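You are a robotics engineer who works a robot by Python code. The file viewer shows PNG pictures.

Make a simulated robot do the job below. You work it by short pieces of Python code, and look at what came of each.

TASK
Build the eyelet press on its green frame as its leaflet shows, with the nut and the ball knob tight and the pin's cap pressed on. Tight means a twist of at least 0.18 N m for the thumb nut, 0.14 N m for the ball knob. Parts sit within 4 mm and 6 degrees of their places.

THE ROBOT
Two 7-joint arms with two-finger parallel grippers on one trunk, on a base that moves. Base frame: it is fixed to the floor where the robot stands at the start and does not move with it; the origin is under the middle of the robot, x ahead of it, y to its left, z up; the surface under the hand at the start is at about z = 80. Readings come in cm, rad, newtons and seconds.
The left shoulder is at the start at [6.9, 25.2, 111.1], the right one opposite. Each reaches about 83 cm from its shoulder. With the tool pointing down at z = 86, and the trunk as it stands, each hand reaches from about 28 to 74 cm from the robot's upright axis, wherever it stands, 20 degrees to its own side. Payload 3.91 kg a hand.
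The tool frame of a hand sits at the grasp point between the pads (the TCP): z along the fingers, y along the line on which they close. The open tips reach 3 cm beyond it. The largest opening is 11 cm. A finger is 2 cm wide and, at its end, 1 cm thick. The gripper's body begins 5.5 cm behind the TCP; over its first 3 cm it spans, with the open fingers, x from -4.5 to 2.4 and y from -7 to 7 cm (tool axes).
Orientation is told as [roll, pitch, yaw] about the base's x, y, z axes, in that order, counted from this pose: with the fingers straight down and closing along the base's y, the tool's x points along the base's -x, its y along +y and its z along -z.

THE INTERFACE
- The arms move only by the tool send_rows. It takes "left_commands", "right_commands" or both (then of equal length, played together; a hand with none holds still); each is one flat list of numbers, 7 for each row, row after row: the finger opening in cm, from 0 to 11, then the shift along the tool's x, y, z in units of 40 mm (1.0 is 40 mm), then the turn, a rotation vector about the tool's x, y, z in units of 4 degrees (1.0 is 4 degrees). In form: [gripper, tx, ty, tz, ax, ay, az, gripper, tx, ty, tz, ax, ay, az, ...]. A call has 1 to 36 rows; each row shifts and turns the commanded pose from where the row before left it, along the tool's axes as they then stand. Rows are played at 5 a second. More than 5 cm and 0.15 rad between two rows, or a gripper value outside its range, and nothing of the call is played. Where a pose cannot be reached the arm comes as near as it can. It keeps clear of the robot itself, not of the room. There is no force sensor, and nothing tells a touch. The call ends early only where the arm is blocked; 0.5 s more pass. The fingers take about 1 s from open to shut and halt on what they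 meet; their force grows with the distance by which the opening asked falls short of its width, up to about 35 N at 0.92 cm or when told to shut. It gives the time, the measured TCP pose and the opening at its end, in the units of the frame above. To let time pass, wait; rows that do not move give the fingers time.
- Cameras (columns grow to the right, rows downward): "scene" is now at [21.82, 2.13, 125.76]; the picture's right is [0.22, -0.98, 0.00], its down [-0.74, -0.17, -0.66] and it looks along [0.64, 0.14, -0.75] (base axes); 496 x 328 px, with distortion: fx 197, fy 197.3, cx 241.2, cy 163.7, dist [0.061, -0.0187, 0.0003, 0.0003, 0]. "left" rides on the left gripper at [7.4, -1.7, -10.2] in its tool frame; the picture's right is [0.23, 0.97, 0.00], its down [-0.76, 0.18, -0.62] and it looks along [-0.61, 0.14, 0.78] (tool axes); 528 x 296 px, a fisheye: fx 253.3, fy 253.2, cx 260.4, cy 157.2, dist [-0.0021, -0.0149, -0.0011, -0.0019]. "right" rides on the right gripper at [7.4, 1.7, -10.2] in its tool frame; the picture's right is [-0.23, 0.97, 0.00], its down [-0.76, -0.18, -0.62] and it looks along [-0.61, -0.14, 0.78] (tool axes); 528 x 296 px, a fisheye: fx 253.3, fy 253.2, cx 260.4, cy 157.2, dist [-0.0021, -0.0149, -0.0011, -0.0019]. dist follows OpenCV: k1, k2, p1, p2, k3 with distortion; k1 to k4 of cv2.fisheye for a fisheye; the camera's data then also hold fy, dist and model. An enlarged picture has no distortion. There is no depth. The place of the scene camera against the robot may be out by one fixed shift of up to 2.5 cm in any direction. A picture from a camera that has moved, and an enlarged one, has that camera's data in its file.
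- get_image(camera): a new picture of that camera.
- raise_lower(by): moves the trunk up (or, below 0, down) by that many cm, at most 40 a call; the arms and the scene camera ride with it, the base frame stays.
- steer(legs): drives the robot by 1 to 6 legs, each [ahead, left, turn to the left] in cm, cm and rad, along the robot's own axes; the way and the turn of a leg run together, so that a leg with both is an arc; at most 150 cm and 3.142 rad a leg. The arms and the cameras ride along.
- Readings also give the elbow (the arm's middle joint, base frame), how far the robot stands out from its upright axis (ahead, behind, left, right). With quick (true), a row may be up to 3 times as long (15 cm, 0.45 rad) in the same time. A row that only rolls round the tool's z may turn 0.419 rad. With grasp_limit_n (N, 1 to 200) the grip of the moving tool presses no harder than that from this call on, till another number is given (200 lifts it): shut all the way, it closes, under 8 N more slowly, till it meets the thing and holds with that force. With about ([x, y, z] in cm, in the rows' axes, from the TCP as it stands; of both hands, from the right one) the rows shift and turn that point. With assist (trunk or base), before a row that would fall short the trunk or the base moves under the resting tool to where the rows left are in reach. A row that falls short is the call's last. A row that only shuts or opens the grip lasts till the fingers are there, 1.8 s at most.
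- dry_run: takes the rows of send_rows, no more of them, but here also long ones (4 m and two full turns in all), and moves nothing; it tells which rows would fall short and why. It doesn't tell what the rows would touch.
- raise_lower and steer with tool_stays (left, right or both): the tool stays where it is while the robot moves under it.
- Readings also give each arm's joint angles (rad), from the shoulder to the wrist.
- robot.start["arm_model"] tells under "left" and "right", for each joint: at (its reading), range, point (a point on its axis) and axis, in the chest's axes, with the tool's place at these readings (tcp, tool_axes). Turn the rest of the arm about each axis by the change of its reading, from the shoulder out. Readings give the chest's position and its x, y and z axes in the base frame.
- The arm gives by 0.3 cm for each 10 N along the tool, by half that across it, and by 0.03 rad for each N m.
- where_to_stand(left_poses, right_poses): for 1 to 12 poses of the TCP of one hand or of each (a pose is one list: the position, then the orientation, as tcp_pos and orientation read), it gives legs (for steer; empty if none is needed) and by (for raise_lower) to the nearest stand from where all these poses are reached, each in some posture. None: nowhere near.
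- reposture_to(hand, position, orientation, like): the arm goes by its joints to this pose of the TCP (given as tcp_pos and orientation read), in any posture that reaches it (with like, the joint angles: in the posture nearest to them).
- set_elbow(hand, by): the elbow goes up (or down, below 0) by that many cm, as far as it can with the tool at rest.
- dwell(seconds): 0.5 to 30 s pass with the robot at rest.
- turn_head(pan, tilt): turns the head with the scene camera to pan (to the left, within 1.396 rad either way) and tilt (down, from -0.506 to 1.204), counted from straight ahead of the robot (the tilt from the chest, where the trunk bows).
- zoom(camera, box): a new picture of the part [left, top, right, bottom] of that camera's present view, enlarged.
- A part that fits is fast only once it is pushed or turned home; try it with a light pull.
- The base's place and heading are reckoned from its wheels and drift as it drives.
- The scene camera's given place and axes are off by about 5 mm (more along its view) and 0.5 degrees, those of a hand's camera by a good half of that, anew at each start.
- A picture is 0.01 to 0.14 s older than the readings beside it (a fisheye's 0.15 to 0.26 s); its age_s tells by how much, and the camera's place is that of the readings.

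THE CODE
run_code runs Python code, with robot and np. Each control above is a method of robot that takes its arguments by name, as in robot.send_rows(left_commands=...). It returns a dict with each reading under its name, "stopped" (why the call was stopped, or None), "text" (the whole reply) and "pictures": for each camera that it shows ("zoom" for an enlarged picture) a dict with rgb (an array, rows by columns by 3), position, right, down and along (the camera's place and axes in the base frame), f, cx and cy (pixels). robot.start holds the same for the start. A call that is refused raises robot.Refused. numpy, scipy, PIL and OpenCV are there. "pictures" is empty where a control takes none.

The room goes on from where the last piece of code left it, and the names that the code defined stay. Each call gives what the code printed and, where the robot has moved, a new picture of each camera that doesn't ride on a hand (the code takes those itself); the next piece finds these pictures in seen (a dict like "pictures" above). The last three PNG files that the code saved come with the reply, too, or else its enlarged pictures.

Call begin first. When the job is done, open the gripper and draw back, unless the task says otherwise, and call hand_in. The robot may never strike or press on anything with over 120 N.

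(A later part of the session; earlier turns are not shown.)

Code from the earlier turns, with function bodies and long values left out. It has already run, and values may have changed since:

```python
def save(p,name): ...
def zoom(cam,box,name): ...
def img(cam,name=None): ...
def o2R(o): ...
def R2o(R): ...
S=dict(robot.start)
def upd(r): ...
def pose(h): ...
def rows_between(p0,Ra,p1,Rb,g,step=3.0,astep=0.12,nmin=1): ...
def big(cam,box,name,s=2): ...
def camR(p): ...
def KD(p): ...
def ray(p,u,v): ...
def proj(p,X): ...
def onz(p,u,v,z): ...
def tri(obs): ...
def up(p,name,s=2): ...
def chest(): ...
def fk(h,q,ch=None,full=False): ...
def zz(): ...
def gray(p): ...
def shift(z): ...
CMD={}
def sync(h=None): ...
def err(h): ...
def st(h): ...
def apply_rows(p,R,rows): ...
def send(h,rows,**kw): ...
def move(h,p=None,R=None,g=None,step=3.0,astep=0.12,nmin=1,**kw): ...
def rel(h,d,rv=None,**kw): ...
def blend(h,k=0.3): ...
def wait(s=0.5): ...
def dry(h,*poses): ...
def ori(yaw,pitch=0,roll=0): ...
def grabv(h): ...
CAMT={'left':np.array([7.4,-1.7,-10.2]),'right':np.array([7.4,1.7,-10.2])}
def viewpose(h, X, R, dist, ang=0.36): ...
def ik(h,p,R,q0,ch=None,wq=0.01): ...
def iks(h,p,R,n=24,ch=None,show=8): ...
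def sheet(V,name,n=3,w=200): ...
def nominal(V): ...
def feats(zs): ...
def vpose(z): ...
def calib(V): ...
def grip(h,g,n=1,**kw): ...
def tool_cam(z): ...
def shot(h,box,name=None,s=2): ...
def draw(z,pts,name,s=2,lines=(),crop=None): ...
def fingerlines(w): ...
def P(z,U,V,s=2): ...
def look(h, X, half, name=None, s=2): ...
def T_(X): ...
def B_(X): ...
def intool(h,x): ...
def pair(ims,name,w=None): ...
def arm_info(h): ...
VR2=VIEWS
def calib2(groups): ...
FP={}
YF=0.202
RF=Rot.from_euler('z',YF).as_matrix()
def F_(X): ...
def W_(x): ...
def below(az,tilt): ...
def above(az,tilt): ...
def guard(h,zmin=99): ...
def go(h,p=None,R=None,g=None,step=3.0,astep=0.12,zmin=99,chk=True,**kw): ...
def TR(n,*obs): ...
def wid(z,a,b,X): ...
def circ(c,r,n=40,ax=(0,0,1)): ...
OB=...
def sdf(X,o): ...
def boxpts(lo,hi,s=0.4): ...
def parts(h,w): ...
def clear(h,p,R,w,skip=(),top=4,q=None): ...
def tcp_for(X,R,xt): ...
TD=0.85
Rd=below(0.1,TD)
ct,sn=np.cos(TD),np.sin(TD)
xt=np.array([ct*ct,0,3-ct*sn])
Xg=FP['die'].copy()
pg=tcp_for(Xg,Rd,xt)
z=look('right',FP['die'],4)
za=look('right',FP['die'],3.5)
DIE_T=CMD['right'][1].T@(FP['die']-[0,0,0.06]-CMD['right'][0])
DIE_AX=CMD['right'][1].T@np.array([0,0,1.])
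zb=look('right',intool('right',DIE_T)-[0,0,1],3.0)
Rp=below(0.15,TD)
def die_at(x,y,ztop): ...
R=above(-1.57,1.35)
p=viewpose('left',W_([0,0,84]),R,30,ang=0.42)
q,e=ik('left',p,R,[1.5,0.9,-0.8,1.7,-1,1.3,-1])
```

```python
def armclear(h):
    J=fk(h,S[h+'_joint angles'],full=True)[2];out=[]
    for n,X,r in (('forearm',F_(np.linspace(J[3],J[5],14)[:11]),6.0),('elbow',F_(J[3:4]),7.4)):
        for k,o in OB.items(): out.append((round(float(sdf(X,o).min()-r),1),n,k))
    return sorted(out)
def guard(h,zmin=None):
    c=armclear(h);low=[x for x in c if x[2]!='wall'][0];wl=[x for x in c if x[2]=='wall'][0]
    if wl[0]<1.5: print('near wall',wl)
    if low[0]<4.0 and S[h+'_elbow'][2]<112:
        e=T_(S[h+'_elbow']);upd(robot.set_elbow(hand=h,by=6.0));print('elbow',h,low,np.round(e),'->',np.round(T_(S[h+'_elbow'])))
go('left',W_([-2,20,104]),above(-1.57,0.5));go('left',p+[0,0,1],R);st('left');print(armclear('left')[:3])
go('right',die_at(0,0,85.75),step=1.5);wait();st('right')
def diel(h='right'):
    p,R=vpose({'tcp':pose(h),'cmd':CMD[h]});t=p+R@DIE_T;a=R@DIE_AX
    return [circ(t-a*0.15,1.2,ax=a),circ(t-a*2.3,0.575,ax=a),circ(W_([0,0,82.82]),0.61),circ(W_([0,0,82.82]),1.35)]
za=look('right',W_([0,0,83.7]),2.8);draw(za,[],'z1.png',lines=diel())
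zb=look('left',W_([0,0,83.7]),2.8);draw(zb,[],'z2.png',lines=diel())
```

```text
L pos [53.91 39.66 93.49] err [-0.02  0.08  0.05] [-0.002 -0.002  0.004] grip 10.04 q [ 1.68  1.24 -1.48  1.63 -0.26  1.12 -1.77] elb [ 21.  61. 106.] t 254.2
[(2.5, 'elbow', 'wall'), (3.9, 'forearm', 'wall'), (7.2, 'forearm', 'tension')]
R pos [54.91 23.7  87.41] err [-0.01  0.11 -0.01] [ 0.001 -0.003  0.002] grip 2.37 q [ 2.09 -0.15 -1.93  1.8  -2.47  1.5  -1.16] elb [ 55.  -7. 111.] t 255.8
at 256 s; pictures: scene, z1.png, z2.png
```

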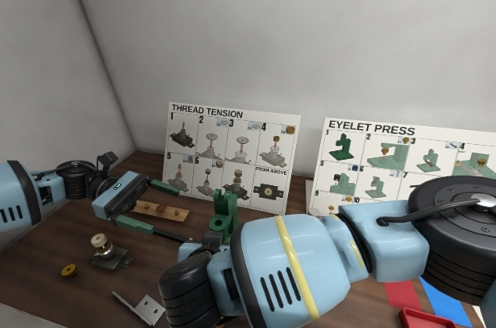

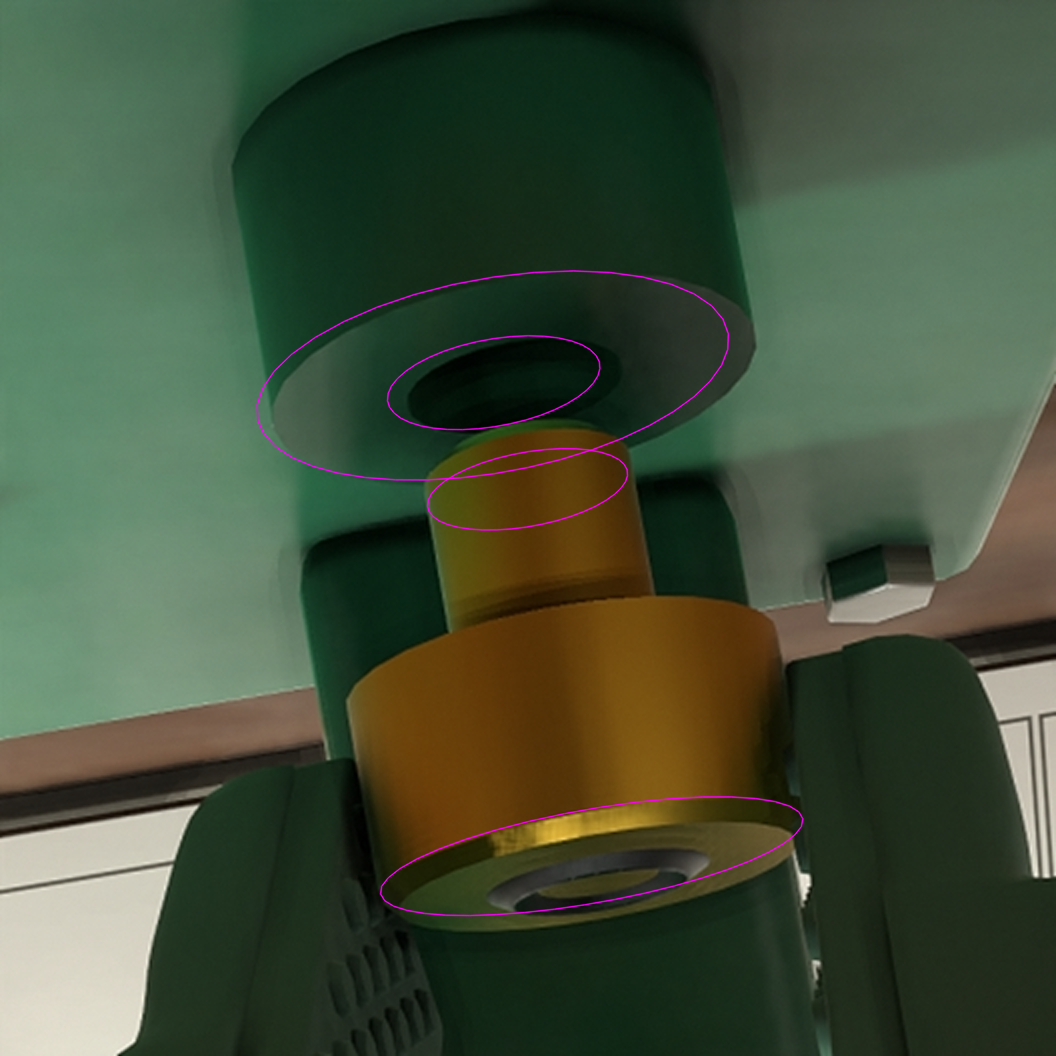

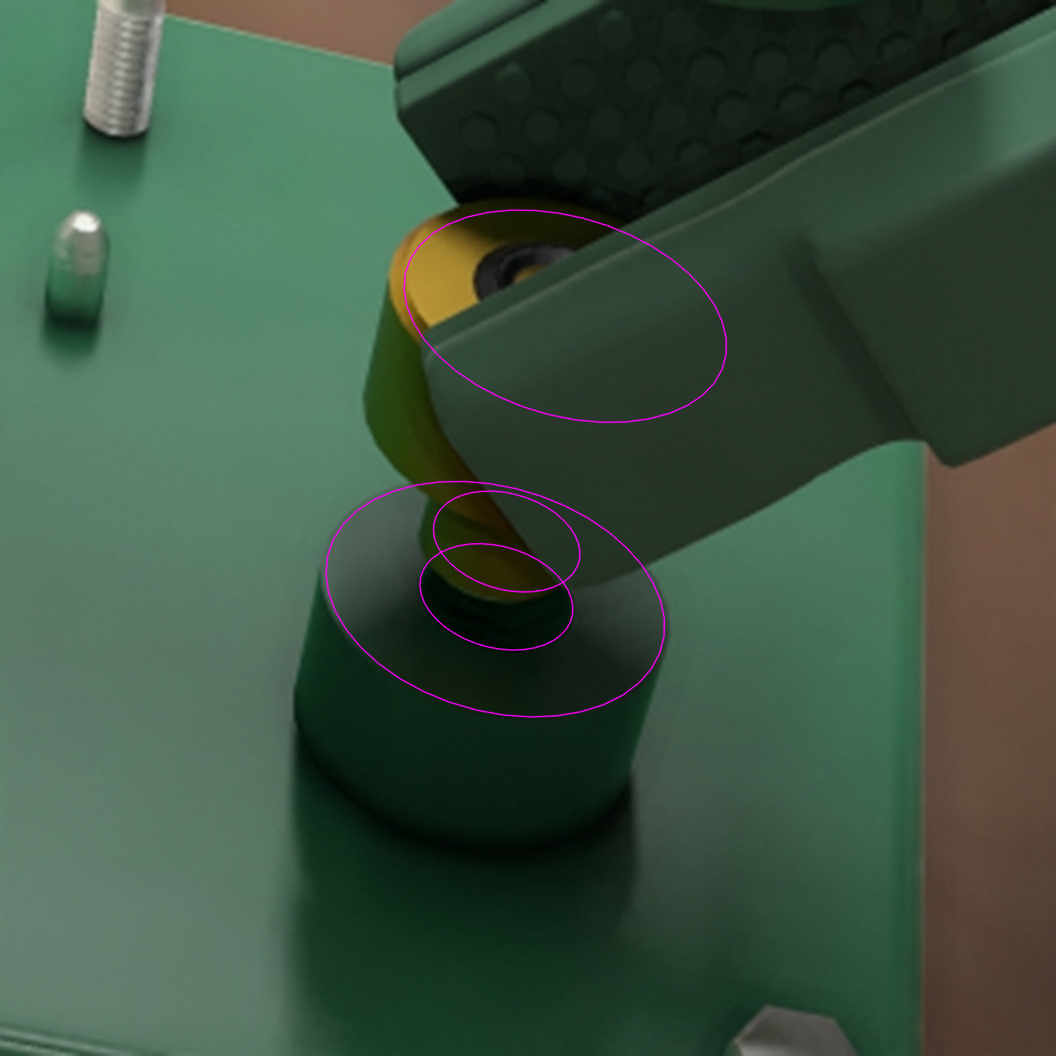

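```python
def frel(h,d,**kw): return rel(h,RF@np.array(d,float),**kw)
frel('right',[-0.1,0.02,0]);frel('right',[0,0,-0.9],step=0.2);wait();st('right')
za=look('right',W_([0,0,83.4]),2.8);zb=look('left',W_([0,0,83.4]),2.8);pair([za,zb],'z1.png')
```

```text
R pos [54.72 23.6  86.47] err [-0.1   0.01 -0.05] [ 0.001 -0.003  0.002] grip 2.37 q [ 2.08 -0.15 -1.94  1.79 -2.48  1.5  -1.15] elb [ 55.  -7. 110.] t 258.3
at 258 s; pictures: scene, z1.png
```

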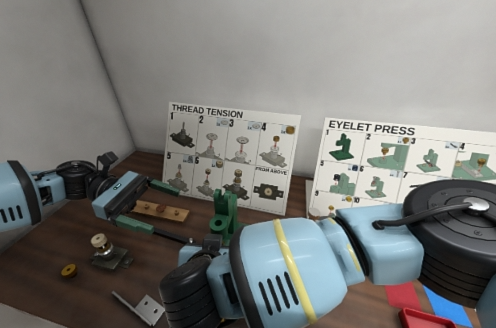

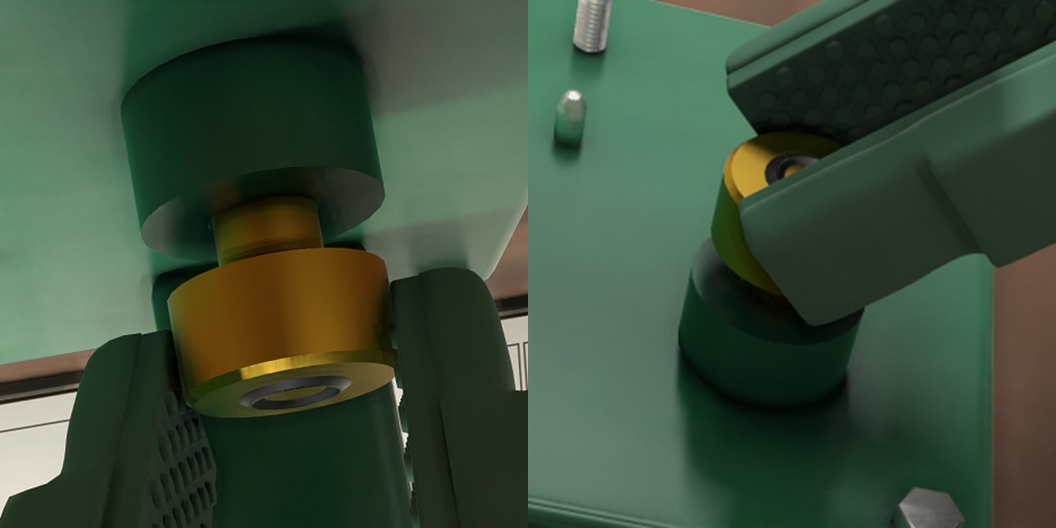

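```python
frel('right',[0,0,-0.95],step=0.2);wait();st('right')
za=look('right',W_([0,0,83.2]),2.8)
grip('right',3.6,2);frel('right',[-4,-0.5,1.5],step=1);wait()
zb=look('right',W_([0,0,83.2]),2.8);zc=look('left',W_([0,0,83.2]),2.8);pair([za,zb,zc],'z1.png')
```

```text
R pos [54.87 23.46 85.73] err [ 0.05 -0.13  0.16] [ 0.002 -0.005  0.003] grip 2.37 q [ 2.06 -0.16 -1.96  1.78 -2.5   1.49 -1.14] elb [ 55.  -7. 110.] t 260.0
at 263 s; pictures: scene, z1.png
```

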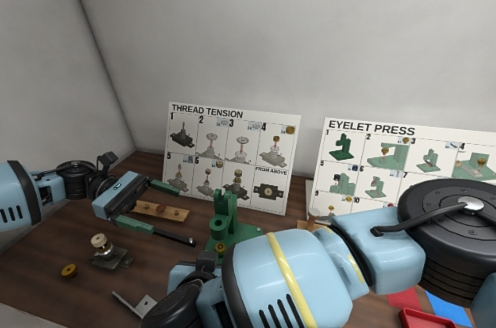

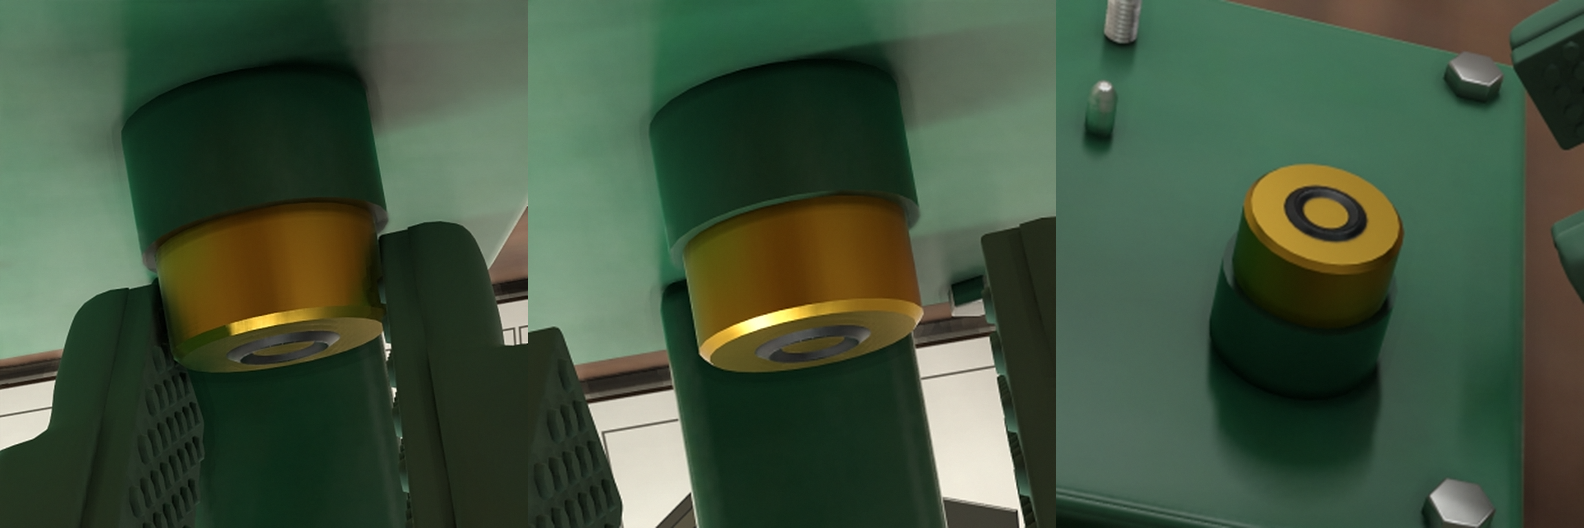

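```python
OB['die']=('c',[0,0],1.2,82,84.1);OB['socket']=('c',[0,0],1.4,81,82.85)
go('right',W_([-10,-4,98]),below(0.1,0.6));go('right',W_([-8,-34,102]),below(-0.3,0.2),g=6);st('right')
go('left',W_([-4,18,103]),above(-1.57,0.5),g=6)
Xe=W_([-13.5,14,80.5])
R=below(1.4,0.0);go('left',viewpose('left',Xe,R,24),R);wait();za=look('left',Xe,7.5,'z1.png');st('left')
R=ori(YF+1.2,0.0,-0.45);go('left',viewpose('left',Xe,R,24),R);wait();zb=look('left',Xe,7.5,'z2.png');st('left')
```

```text
R pos [ 55.43 -11.02 101.91] err [ 0.03 -0.15 -0.07] [ 0.003 -0.     0.002] grip 5.95 q [ 2.29  0.93 -1.44  2.34 -1.47  1.72 -1.43] elb [ 51. -41. 116.] t 267.3
near wall (1.3, 'elbow', 'wall')
L pos [40.76 34.1  92.72] err [0.11 0.01 0.03] [-0.002 -0.     0.003] grip 5.98 q [ 2.09  1.16 -1.6   2.47 -1.57  1.56 -0.43] elb [ 24.  60. 112.] t 271.8
Traceback (most recent call last):
  File "code58", line 7, in <module>
    R=ori(YF+1.2,0.0,-0.45);go('left',viewpose('left',Xe,R,24),R);wait();zb=look('left',Xe,7.5,'z2.png');st('left')
                            ~~^^^^^^^^^^^^^^^^^^^^^^^^^^^^^^^^^^^
  File "code48", line 17, in go
    if 'every' not in t: raise RuntimeError(t)
                         ^^^^^^^^^^^^^^^^^^^^^
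RuntimeError: left hand would fall short: row 1, 2 (row 1: joint 4 at its end (1 is at the shoulder); short by 2.4 cm and 0.192 rad; the last pose is in reach with the trunk moved by -30.0 cm; with assist the robot looks for a place from which the rows are in reach)
at 272 s; pictures: scene, z1.png
```

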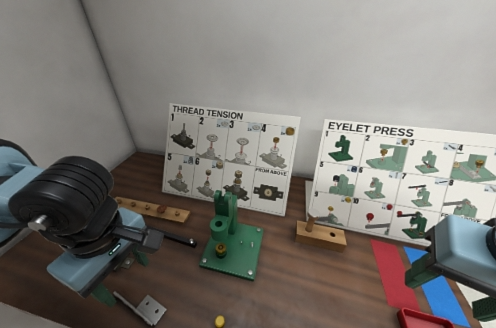

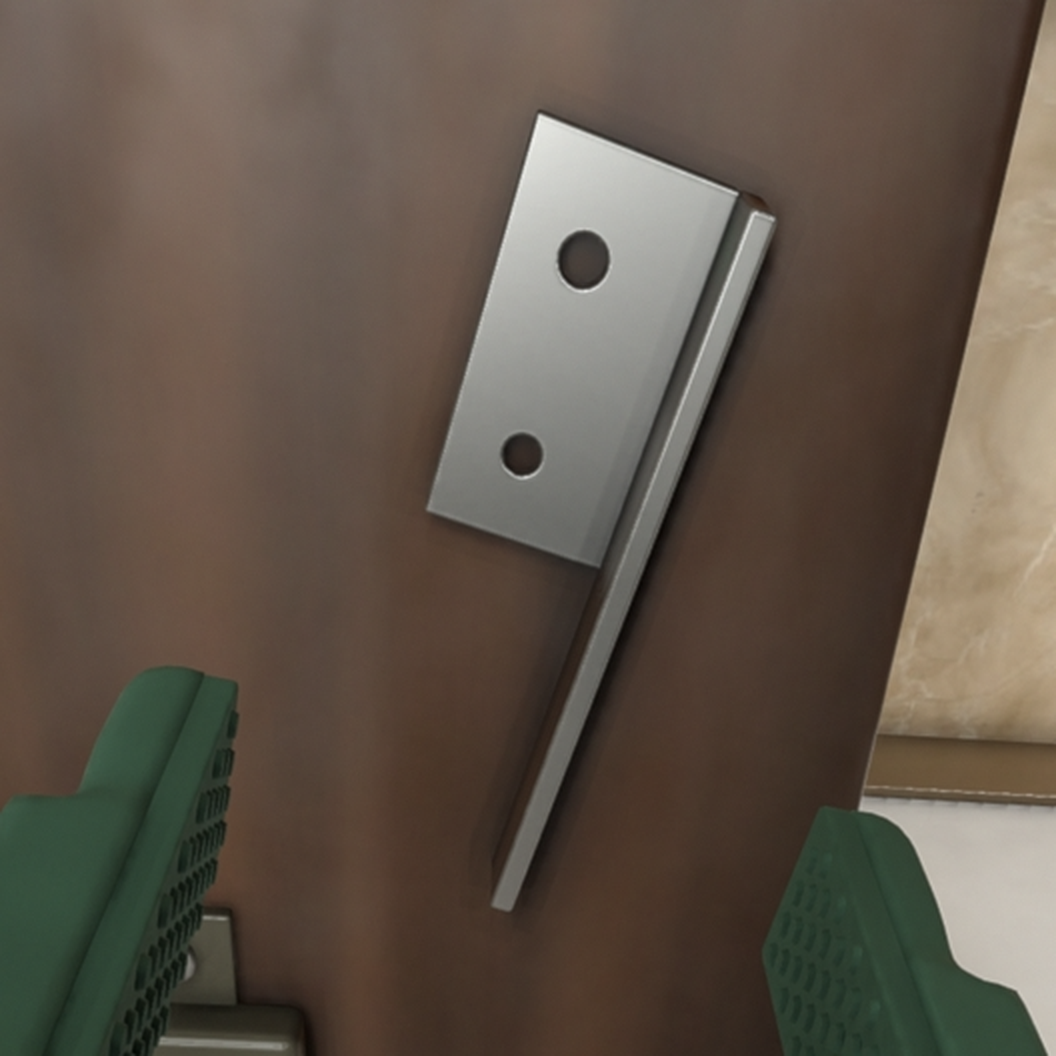

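```python
z4,z9=VR2[4][0],VR2[9][0]
TR('fh2',(za,(583,260)),(z4,(502,817)),(z9,(75,831)))
TR('fh1',(za,(521,455)),(z4,(526,765)),(z9,(35,783)))
TR('fc1',(za,(539,112)),(z4,(515,847)),(z9,(123,836)))
TR('fc2',(za,(427,511)),(z4,(564,743)),(z9,(42,741)))
TR('fw1',(za,(764,215)),(z4,(428,827)))
TR('fw2',(za,(501,909)),(z4,(531,625)))
zt=FP['fw1'][2]
print('thick',np.linalg.norm(onz(*P(za,752,210),zt)-onz(*P(za,776,218),zt)),'holes',wid(za,(557,258),(609,262),FP['fh2']),wid(za,(500,453),(543,457),FP['fh1']))
u=FP['fw2']-FP['fw1'];u[2]=0;L=np.linalg.norm(u);u/=L;nrm=np.array([u[1],-u[0],0]);print(L,np.arctan2(u[1],u[0])-np.pi/2-YF)
d=FP['fh1']-FP['fh2'];print(np.arctan2(d[1],d[0])-np.pi/2-YF)
for k in('fh2','fh1','fc1','fc2'): print(k,(FP[k]-FP['fw1'])@u,(FP[k]-FP['fw1'])@nrm)
```

```text
fh2 [-14.02   9.13  80.35] [0.02, 0.03, 0.018]
fh1 [-13.3   11.81  80.39] [0.004, 0.01, 0.006]
fc1 [-13.28   7.42  80.18] [0.03, 0.09, 0.102]
fc2 [-11.84  12.81  80.18] [0.028, 0.037, 0.023]
fw1 [-16.34   8.27  81.49] [0.007, 0.007]
fw2 [-13.36  19.3   81.54] [0.005, 0.005]
thick 0.33942423008708317 holes 0.7381946724774257 0.6599648568615416
11.427979707687772 -0.26366925100980715
-0.26242980145704126
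fh2 1.4420954434158544 2.010661781066736
fh1 4.211666031731583 2.00722903628186
fc1 -0.015236691738007438 3.172823029167802
fc2 5.558486466931165 3.1522235666109593
at 272 s; pictures: none, as the robot has not moved
```

```python
TF=0.15;azf=np.pi/2-0.263
Rf=below(azf,TF)
Xg=FP['fw1']+u*2.1;Xg[2]=80.36+0.12+np.sin(TF)
pg=tcp_for(Xg,Rf,[0,0,3])
Rp=below(np.pi/2,TF);pp=tcp_for(W_([1.81,-6.43,Xg[2]+1.28]),Rp,[0,0,3])
print(clear('left',pp,Rp,1.0,top=5),clear('left',pp+[0,0,2],Rp,0.4,top=3))
print(dry('left',(pg+[0,0,4],Rf),(pg,Rf),(pg+[0,0,6],Rf),(pp+[0,0,5]-RF@[10,2,0],Rp),(pp+[0,0,5],Rp),(pp,Rp)))
go('left',pg+[0,0,4],Rf,g=1.7);go('left',pg+[0,0,1.3],step=1);wait();st('left')
z=look('left',Xg,3.5);draw(z,[FP['fw1'],FP['fh1'],FP['fh2']],'z1.png')
```

```text
[(0.2, 'fing', 'stud'), (0.41, 'fing', 'plate'), (1.33, 'motor', 'head'), (1.48, 'motor', 'arm'), (1.69, 'motor', 'clevis')] [(1.03, 'fing', 'stud'), (1.42, 'motor', 'head'), (1.48, 'motor', 'clevis')]
left hand would fall short: row 1, 3 (row 1: joint 4 at its end (1 is at the shoulder); short by 2.2 cm and 0.052 rad; another posture of the arm reaches the last pose; with assist the robot looks for a place from which the rows are in reach)
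Traceback (most recent call last):
  File "code60", line 9, in <module>
    go('left',pg+[0,0,4],Rf,g=1.7);go('left',pg+[0,0,1.3],step=1);wait();st('left')
    ~~^^^^^^^^^^^^^^^^^^^^^^^^^^^^
  File "code48", line 17, in go
    if 'every' not in t: raise RuntimeError(t)
                         ^^^^^^^^^^^^^^^^^^^^^
RuntimeError: left hand would fall short: row 1 (row 1: joint 4 at its end (1 is at the shoulder); short by 2.2 cm and 0.052 rad; the last pose is in reach with the trunk moved by 5.0 cm; with assist the robot looks for a place from which the rows are in reach)
at 272 s; pictures: scene
```

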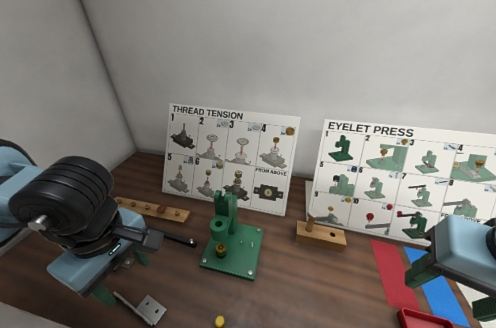

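```python
r=upd(robot.raise_lower(by=8.0));sync();st('left');st('right');print(S['chest position'],S['robot x, y, heading'],S['trunk travel left (down, up)'])
print(dry('left',(pg+[0,0,4],Rf),(pg,Rf),(pg+[0,0,6],Rf),(pp+[0,0,5]-RF@[10,2,0],Rp),(pp+[0,0,5],Rp),(pp,Rp)))
```

```text
L pos [ 40.6   34.05 100.7 ] err [0. 0. 0.] [0. 0. 0.] grip 5.98 q [ 1.41  1.07 -1.05  2.38 -1.67  1.79 -0.5 ] elb [ 23.  59. 113.] t 273.4
R pos [ 55.61 -10.92 109.85] err [0. 0. 0.] [0. 0. 0.] grip 5.95 q [ 1.73  0.84 -1.09  2.26 -1.64  1.94 -1.5 ] elb [ 50. -39. 118.] t 273.4
[15.06, 2.7, 121.12] [12.92, 2.24, 0.202] [-46.2, 5.3]
every row is in reach
at 273 s; pictures: scene
```

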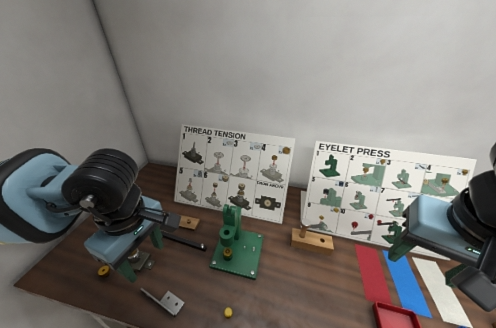

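```python
go('left',pg+[0,0,8],Rf,g=1.7);go('left',pg+[0,0,4],step=2);blend('left',0.3);go('left',pg+[0,0,1.3],step=1);wait();st('left')
z=look('left',Xg,3.5);draw(z,[FP['fw1'],FP['fh1'],FP['fh2']],'z1.png')
```

```text
L pos [38.88 30.64 84.81] err [ 0.02  0.05 -0.06] [0.002 0.    0.   ] grip 1.7 q [ 1.16  0.89 -1.38  2.3  -2.24  1.71 -0.48] elb [ 24.  55. 105.] t 276.9
at 277 s; pictures: scene, z1.png
```

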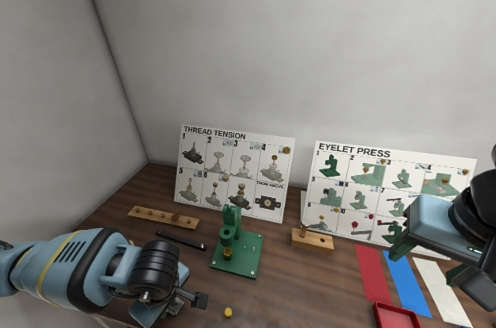

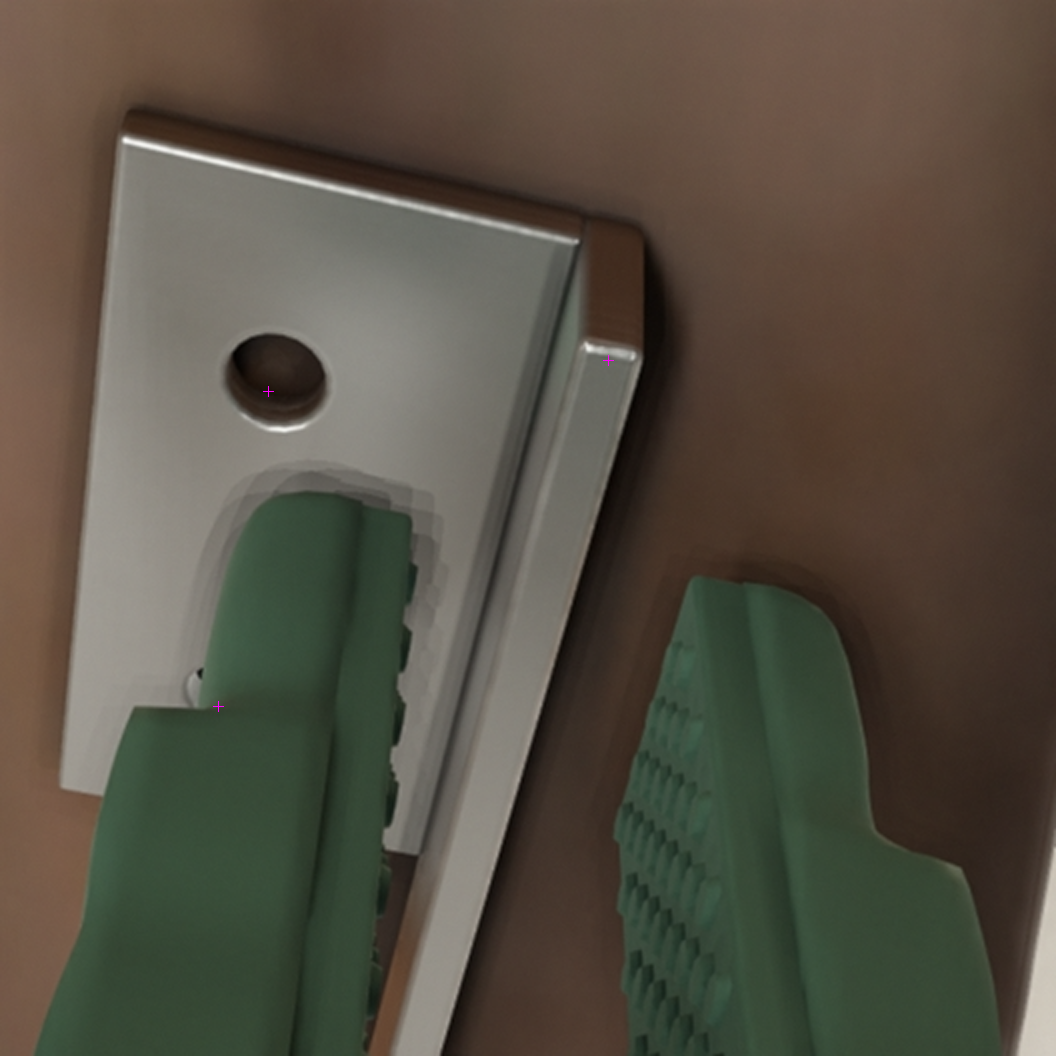

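```python
move('left',pg+[0,0,0.03],step=0.5);wait();st('left')
print(grip('left',0,2,grasp_limit_n=35));wait()
za=look('left',Xg,3.5)
zg=dict(za)
pgr=CMD['left']
rel('left',[0,0,6],step=0.8);wait();st('left')
zb=look('left',Xg+[0,0,6],3.5);pair([za,zb],'z1.png')
```

```text
L pos [38.96 30.71 83.8 ] err [0.11 0.14 0.17] [0.002 0.    0.   ] grip 1.7 q [ 1.15  0.89 -1.39  2.28 -2.27  1.69 -0.48] elb [ 24.  55. 105.] t 278.3
0.33
L pos [38.87 30.63 89.7 ] err [0.02 0.06 0.07] [-0.    -0.    -0.002] grip 0.33 q [ 1.25  0.91 -1.33  2.38 -2.11  1.8  -0.44] elb [ 25.  55. 107.] t 282.1
at 282 s; pictures: scene, z1.png
```

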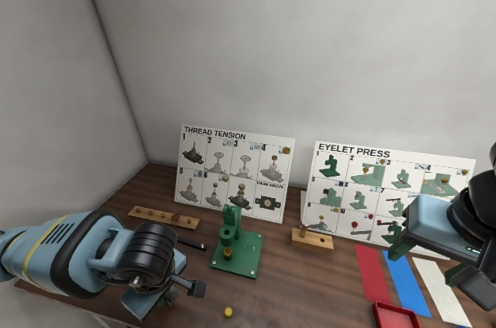

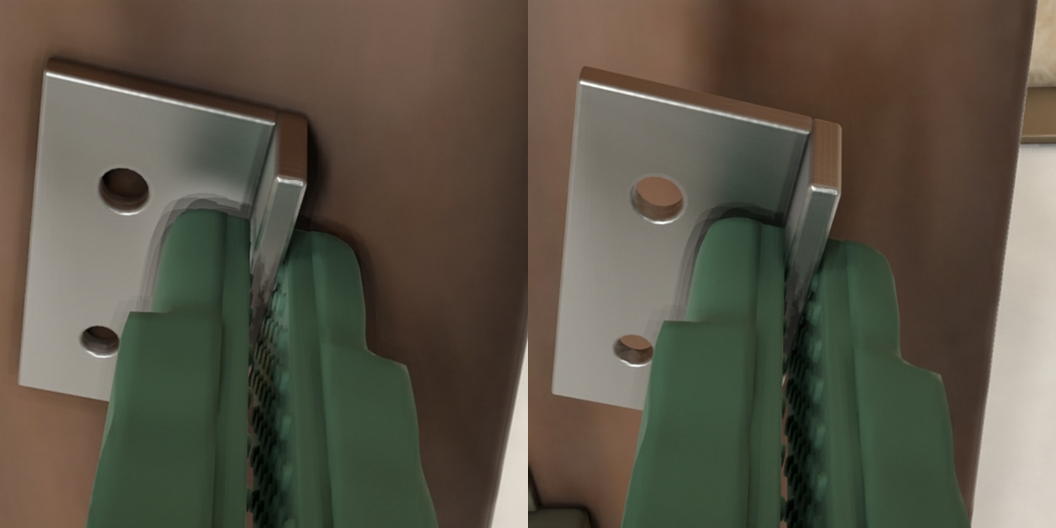

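```python
def on_plane(z,uv,X0,n):
    o,d=ray(z,*uv);return o+d*((np.array(X0)-o)@n)/(d@n)
zt_=tool_cam(zb);nT=pgr[1].T@[0,0,1.];X0=pgr[1].T@(np.array([0,0,80.33])+np.r_[FP['fh2'][:2],0]-pgr[0])
H2=on_plane(zt_,(129,198),X0,nT);H1=on_plane(zt_,(105,350),X0,nT);print(H2,H1,np.linalg.norm(H1-H2))
d=Rp@(H1-H2);print('yaw err',np.arctan2(d[1],d[0])-np.pi/2-YF)
def fence_at(x,y,ztop): return tcp_for(W_([x,y,ztop]),Rp,H2)
go('left',fence_at(-10,-6,88),Rp);go('left',fence_at(-3,-9,87));go('left',fence_at(3.81,-8,86),step=1.5);go('left',fence_at(3.81,-7.09,83.6),step=0.8);wait();st('left')
def fl():
    p,R=vpose({'tcp':pose('left'),'cmd':CMD['left']});return [circ(p+R@H2,0.36),circ(p+R@H1,0.31),circ(W_([3.81,-7.09,82.8]),0.2),circ(W_([3.81,-4.29,82.33]),0.1),circ(W_([3.81,-7.09,81.3]),0.3),circ(W_([3.81,-4.29,81.3]),0.25)]
za=look('left',W_([3.3,-6,83]),3.2);draw(za,[],'z1.png',lines=fl())
for az,tl in ((1.57,0.9),(1.3,0.9),(1.3,1.1)):
    R=below(az,tl);p=viewpose('right',W_([3.8,-6,83]),R,28);q,e=ik('right',p,R,S['right_joint angles']);print(F_(p),F_(p+R@CAMT['right']),np.round(q,2),e,clear('right',p,R,8,q=q))
```

```text
[ 0.9102477  -2.01636662  3.19062079] [-1.84079381 -2.02205704  3.62083799] 2.7844835438796816
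yaw err -0.0020436453895774087
elbow left (2.5, 'forearm', 'clevis') [ 48.  30. 110.] -> [ 50.  29. 117.]
L pos [59.43 18.01 86.89] err [-0.05  0.06  0.  ] [-0.    -0.001 -0.   ] grip 0.33 q [ 1.81  0.21 -1.91  1.44 -1.66  1.35 -0.31] elb [ 43.  38. 117.] t 289.3
[  3.25599829 -19.98335256  90.99180052] [  1.54597319 -32.57184306  91.53560307] [ 2.1   0.45 -2.47  1.57 -2.86 -0.49 -2.03] 0.0005257713820851426 [(0.68, 'fing', 'ramstand'), (4.01, 'body', 'ramstand'), (4.76, 'fing', 'block'), (6.15, 'body', 'leaflets')]
[ -0.45409274 -19.33164587  90.99180052] [ -5.45991131 -31.00794919  91.53560307] [ 2.06  0.61 -2.35  1.88 -2.55 -0.04 -2.29] 0.0005829579291730539 [(4.55, 'fing', 'ramstand'), (6.39, 'cam', 'tray'), (6.45, 'fing', 'block'), (7.26, 'body', 'ramstand')]
[ -0.80424363 -20.59292527  88.05434811] [ -5.77183077 -32.13151505  86.08609408] [ 1.72  0.77 -2.08  1.8  -2.76 -0.16 -2.34] 0.0004673144851954105 [(0.67, 'cam', 'tray'), (3.12, 'cam', 'table'), (4.78, 'fing', 'ramstand'), (5.14, 'fing', 'block')]
at 289 s; pictures: scene, z1.png
```

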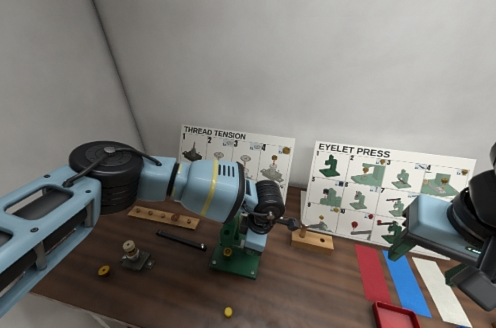

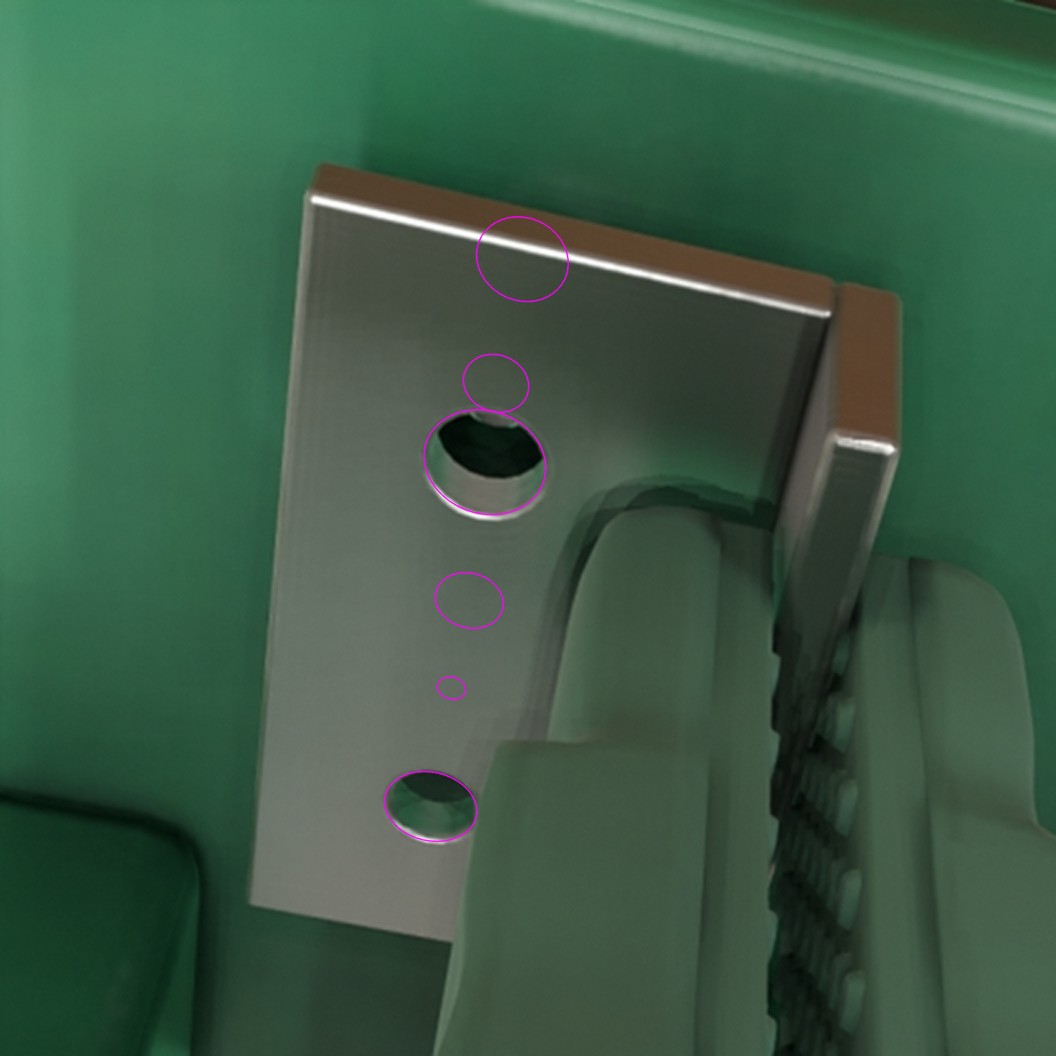

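```python
frel('left',[0,0.03,-0.6],step=0.2);wait();st('left')
za=look('left',W_([3.5,-6,82.8]),2.6);draw(za,[],'z1.png',lines=fl())
```

```text
L pos [59.45 17.97 86.31] err [-0.03 -0.01  0.02] [-0.001 -0.002 -0.002] grip 0.33 q [ 1.8   0.21 -1.91  1.44 -1.67  1.34 -0.31] elb [ 43.  39. 116.] t 291.0
at 291 s; pictures: scene, z1.png
```

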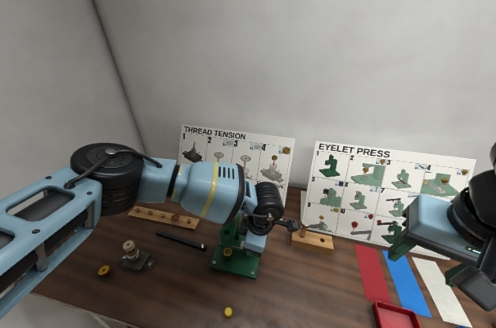

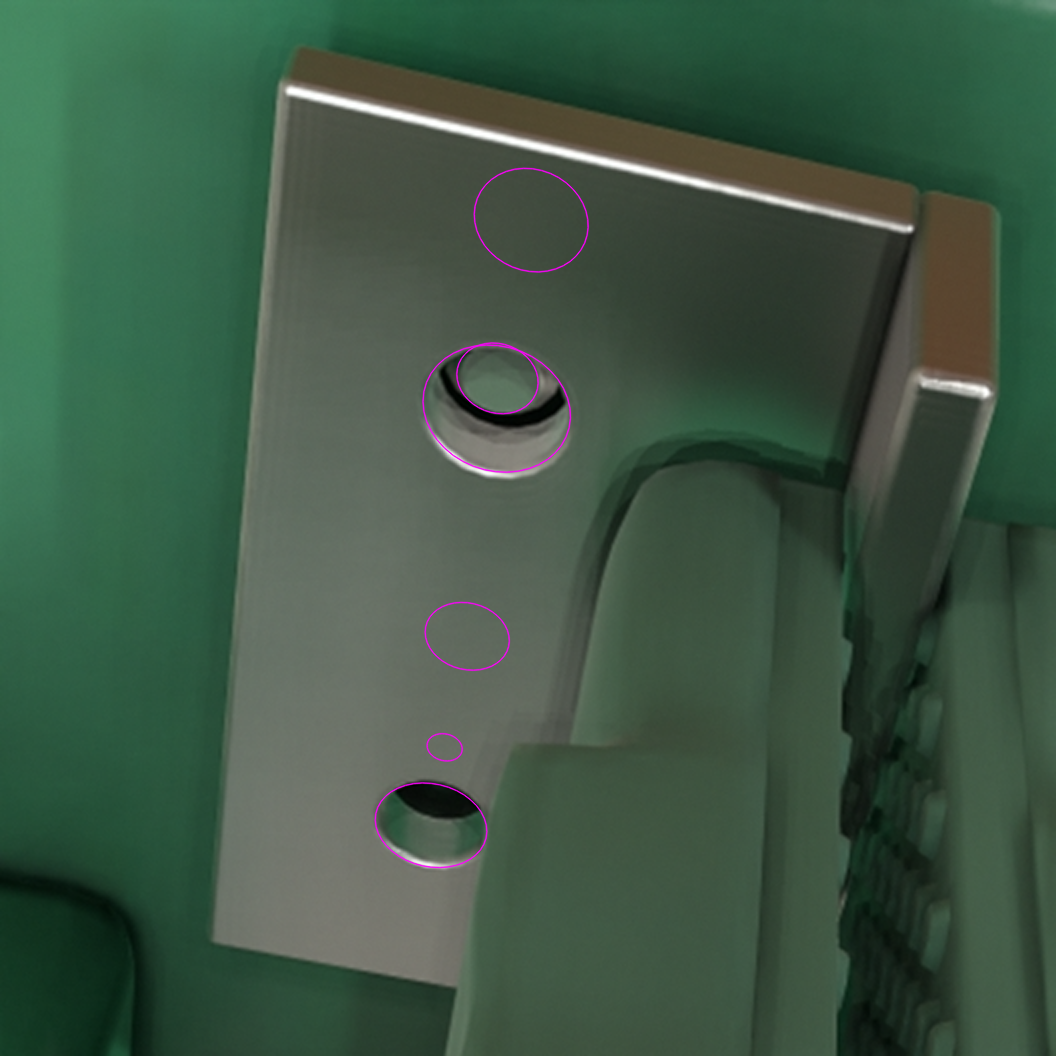

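```python
frel('left',[0,0,-0.75],step=0.2);wait();st('left');za=look('left',W_([3.5,-6,82.2]),2.8)
frel('left',[0,0,-0.7],step=0.2);wait();st('left');zb=look('left',W_([3.5,-6,81.7]),2.8);pair([za,zb],'z1.png')
```

```text
L pos [59.41 17.95 85.67] err [-0.07 -0.03  0.13] [-0.004 -0.    -0.004] grip 0.33 q [ 1.79  0.21 -1.92  1.43 -1.68  1.33 -0.31] elb [ 43.  38. 116.] t 292.5
L pos [59.5  18.   84.99] err [0.02 0.02 0.15] [ 0.008  0.002 -0.003] grip 0.33 q [ 1.78  0.2  -1.92  1.41 -1.68  1.33 -0.31] elb [ 43.  38. 116.] t 294.0
at 294 s; pictures: scene, z1.png
```

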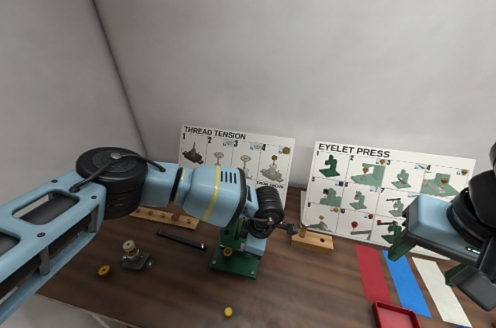

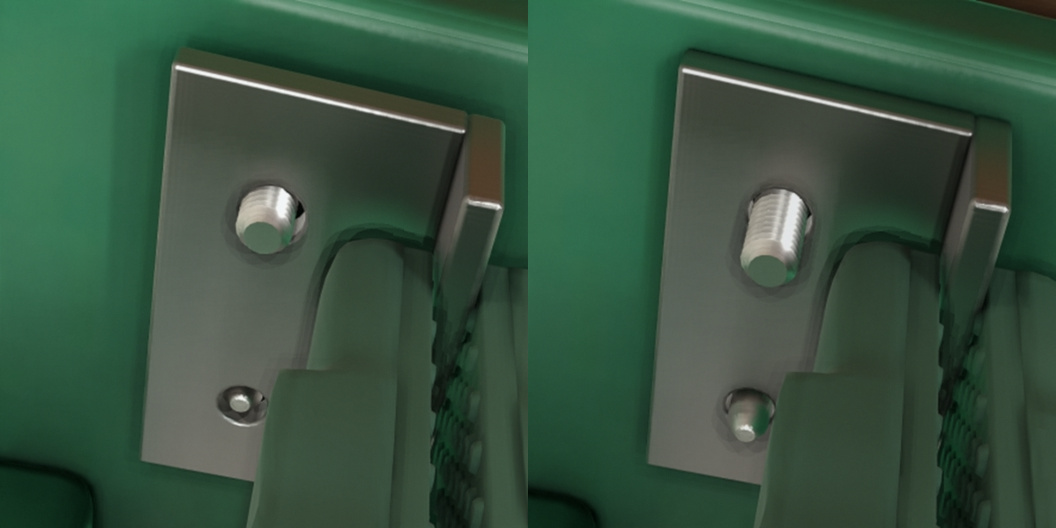

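```python
frel('left',[0,0,-0.05]);grip('left',0.9,2);frel('left',[0,-0.5,4],step=0.7);wait();st('left')
za=look('left',W_([2.5,-4,81.7]),5)
OB['fence']=('b',[1.6,-8.6,81],[2.0,2.9,82.8])
go('left',W_([-2,-8,104]),below(1.57,0.0),g=5)
print(armclear('left')[:2])
zb=look('left',W_([2.5,-4,81.7]),7)
pair([za,zb],'z1.png')
Xn=onz(*P(VR2[4][0],576,445),82.7);print(F_(Xn))
```

```text
L pos [59.61 17.51 88.75] err [ 0.03  0.02 -0.04] [-0.002 -0.004 -0.003] grip 0.88 q [ 1.84  0.22 -1.88  1.46 -1.64  1.38 -0.3 ] elb [ 43.  39. 117.] t 297.4
[(19.4, 'forearm', 'clevis'), (19.5, 'forearm', 'leaflets')]
[-11.78627058  30.84103184  82.7       ]
at 299 s; pictures: scene, z1.png
```

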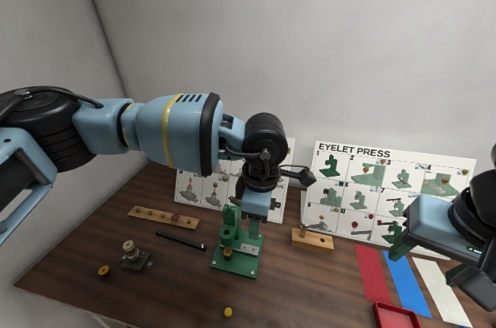

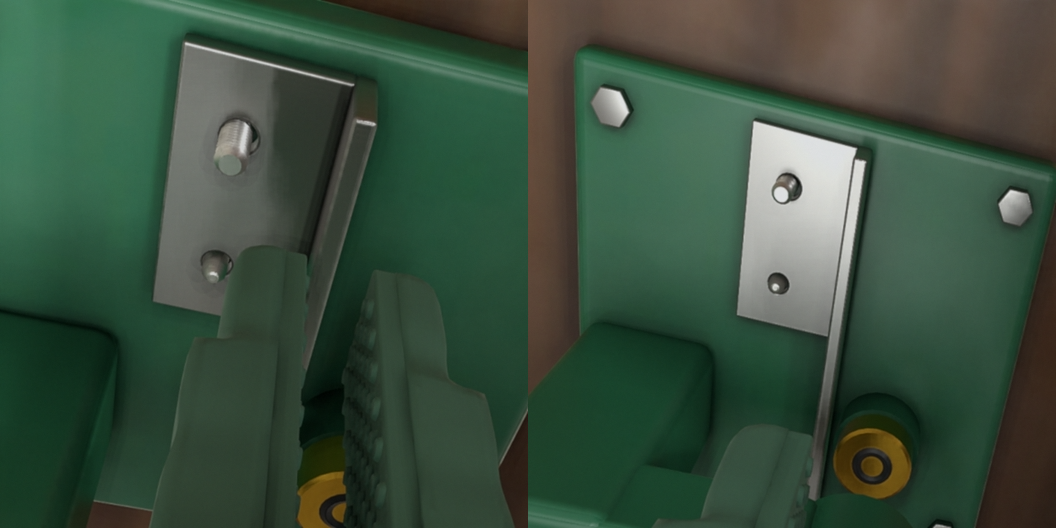

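```python
go('left',W_([-6,10,104]),below(1.2,0.0))
R=below(1.0,0.1);p=viewpose('left',Xn,R,26);print(F_(p));go('left',p,R);wait();st('left');print(armclear('left')[:2])
za=look('left',Xn+RF@[2,-2,1],7,'z1.png')
```

```text
[-13.16029212  28.01007032  96.51289411]
near wall (0.1, 'elbow', 'wall')
L pos [37.92 48.85 96.64] err [-0.02 -0.03  0.14] [ 0.005 -0.002 -0.002] grip 5.01 q [ 1.91  1.5  -1.78  2.27 -1.8   1.45 -1.35] elb [ 10.  61. 120.] t 304.1
[(0.0, 'elbow', 'wall'), (1.4, 'forearm', 'wall')]
at 304 s; pictures: scene, z1.png
```

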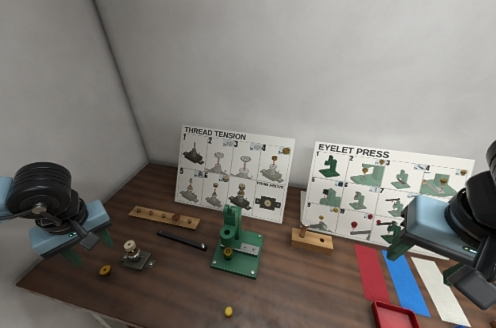

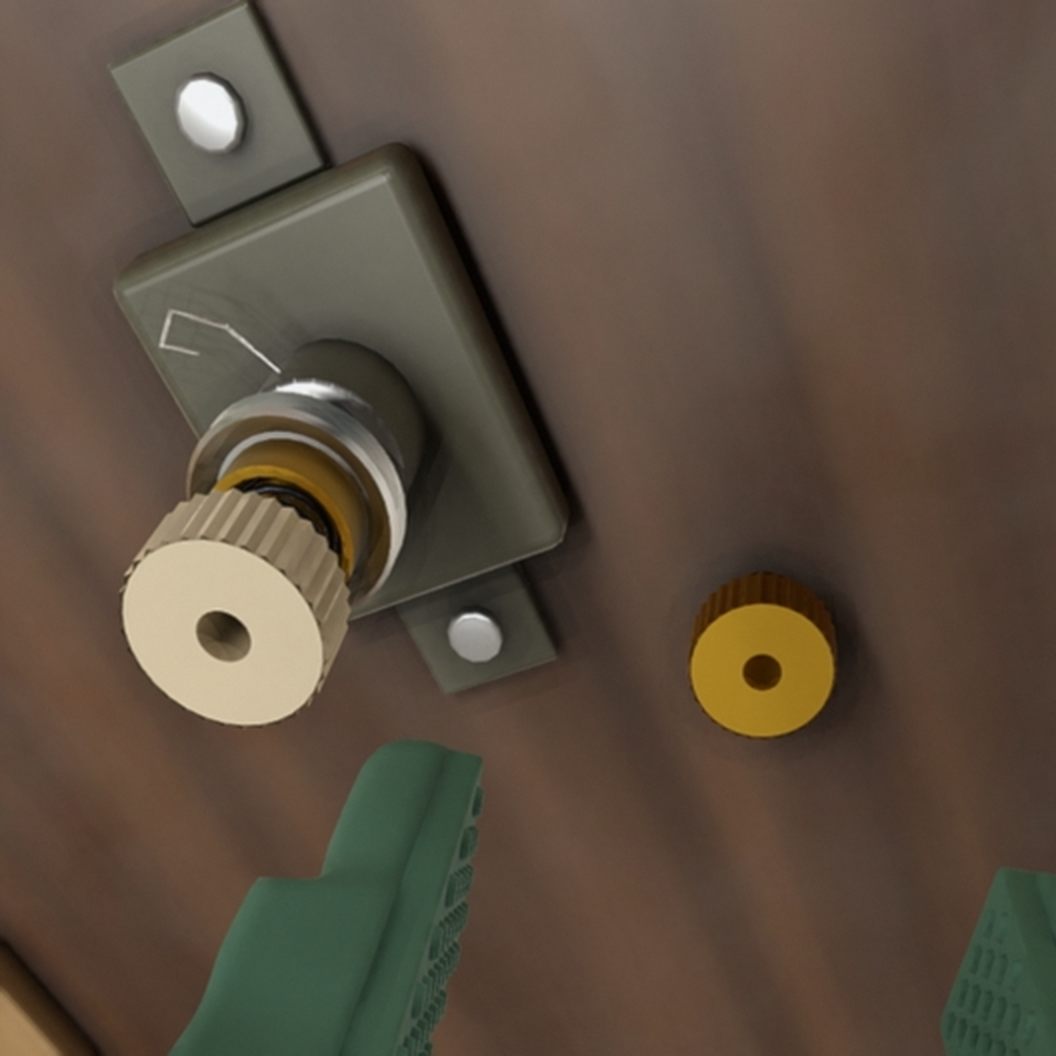

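```python
TR('nut',(za,(762,672)),(VR2[4][0],(576,445)))
TR('tens',(za,(223,636)),(VR2[4][0],(606,345)))
print('nut d',wid(za,(689,668),(837,670),FP['nut']),'hole',wid(za,(742,672),(782,672),FP['nut']))
for zq in (80.05,81.3):
    print(F_(onz(*P(VR2[4][0],597,492),zq)),F_(onz(*P(VR2[4][0],583,470),zq)))
zw=shot('left',[330,40,500,210],'z1.png',s=1.5)
print(S['stands out'])
```

```text
nut [-12.03  31.47  82.38] [0.029, 0.029]
tens [-7.04 25.79 88.62] [0.003, 0.003]
nut d 2.5067940797166903 hole 0.6785111079872432
[-12.00597123  31.21503356  80.05      ] [-12.98595271  33.63241084  80.05      ]
[-11.20714252  28.86627592  81.3       ] [-12.14435215  31.17814539  81.3       ]
[42.8, 28.0, 65.1, 55.7]
at 304 s; pictures: z1.png
```

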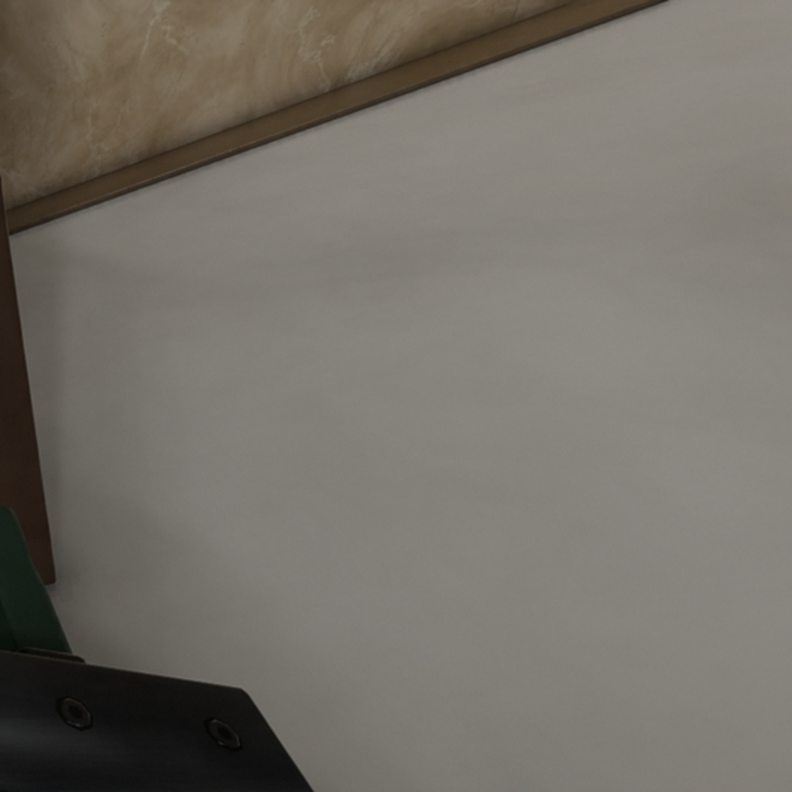

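```python
for uv in ((10,210),(290,103),(570,2)): print(T_(onz(*P(zw,*uv,s=1.5),0)))
print(T_(onz(*P(zw,55,582,s=1.5),80.05)), T_([*S['robot x, y, heading'][:2],0]))
```

```text
[28.11332151 66.48309438  0.        ]
[-12.91150426  65.86759514   0.        ]
[-45.86778238  66.0977568    0.        ]
[40.120572   65.18332198 80.05      ] [13.10747949 -0.37145862  0.        ]
at 304 s; pictures: none, as the robot has not moved
```

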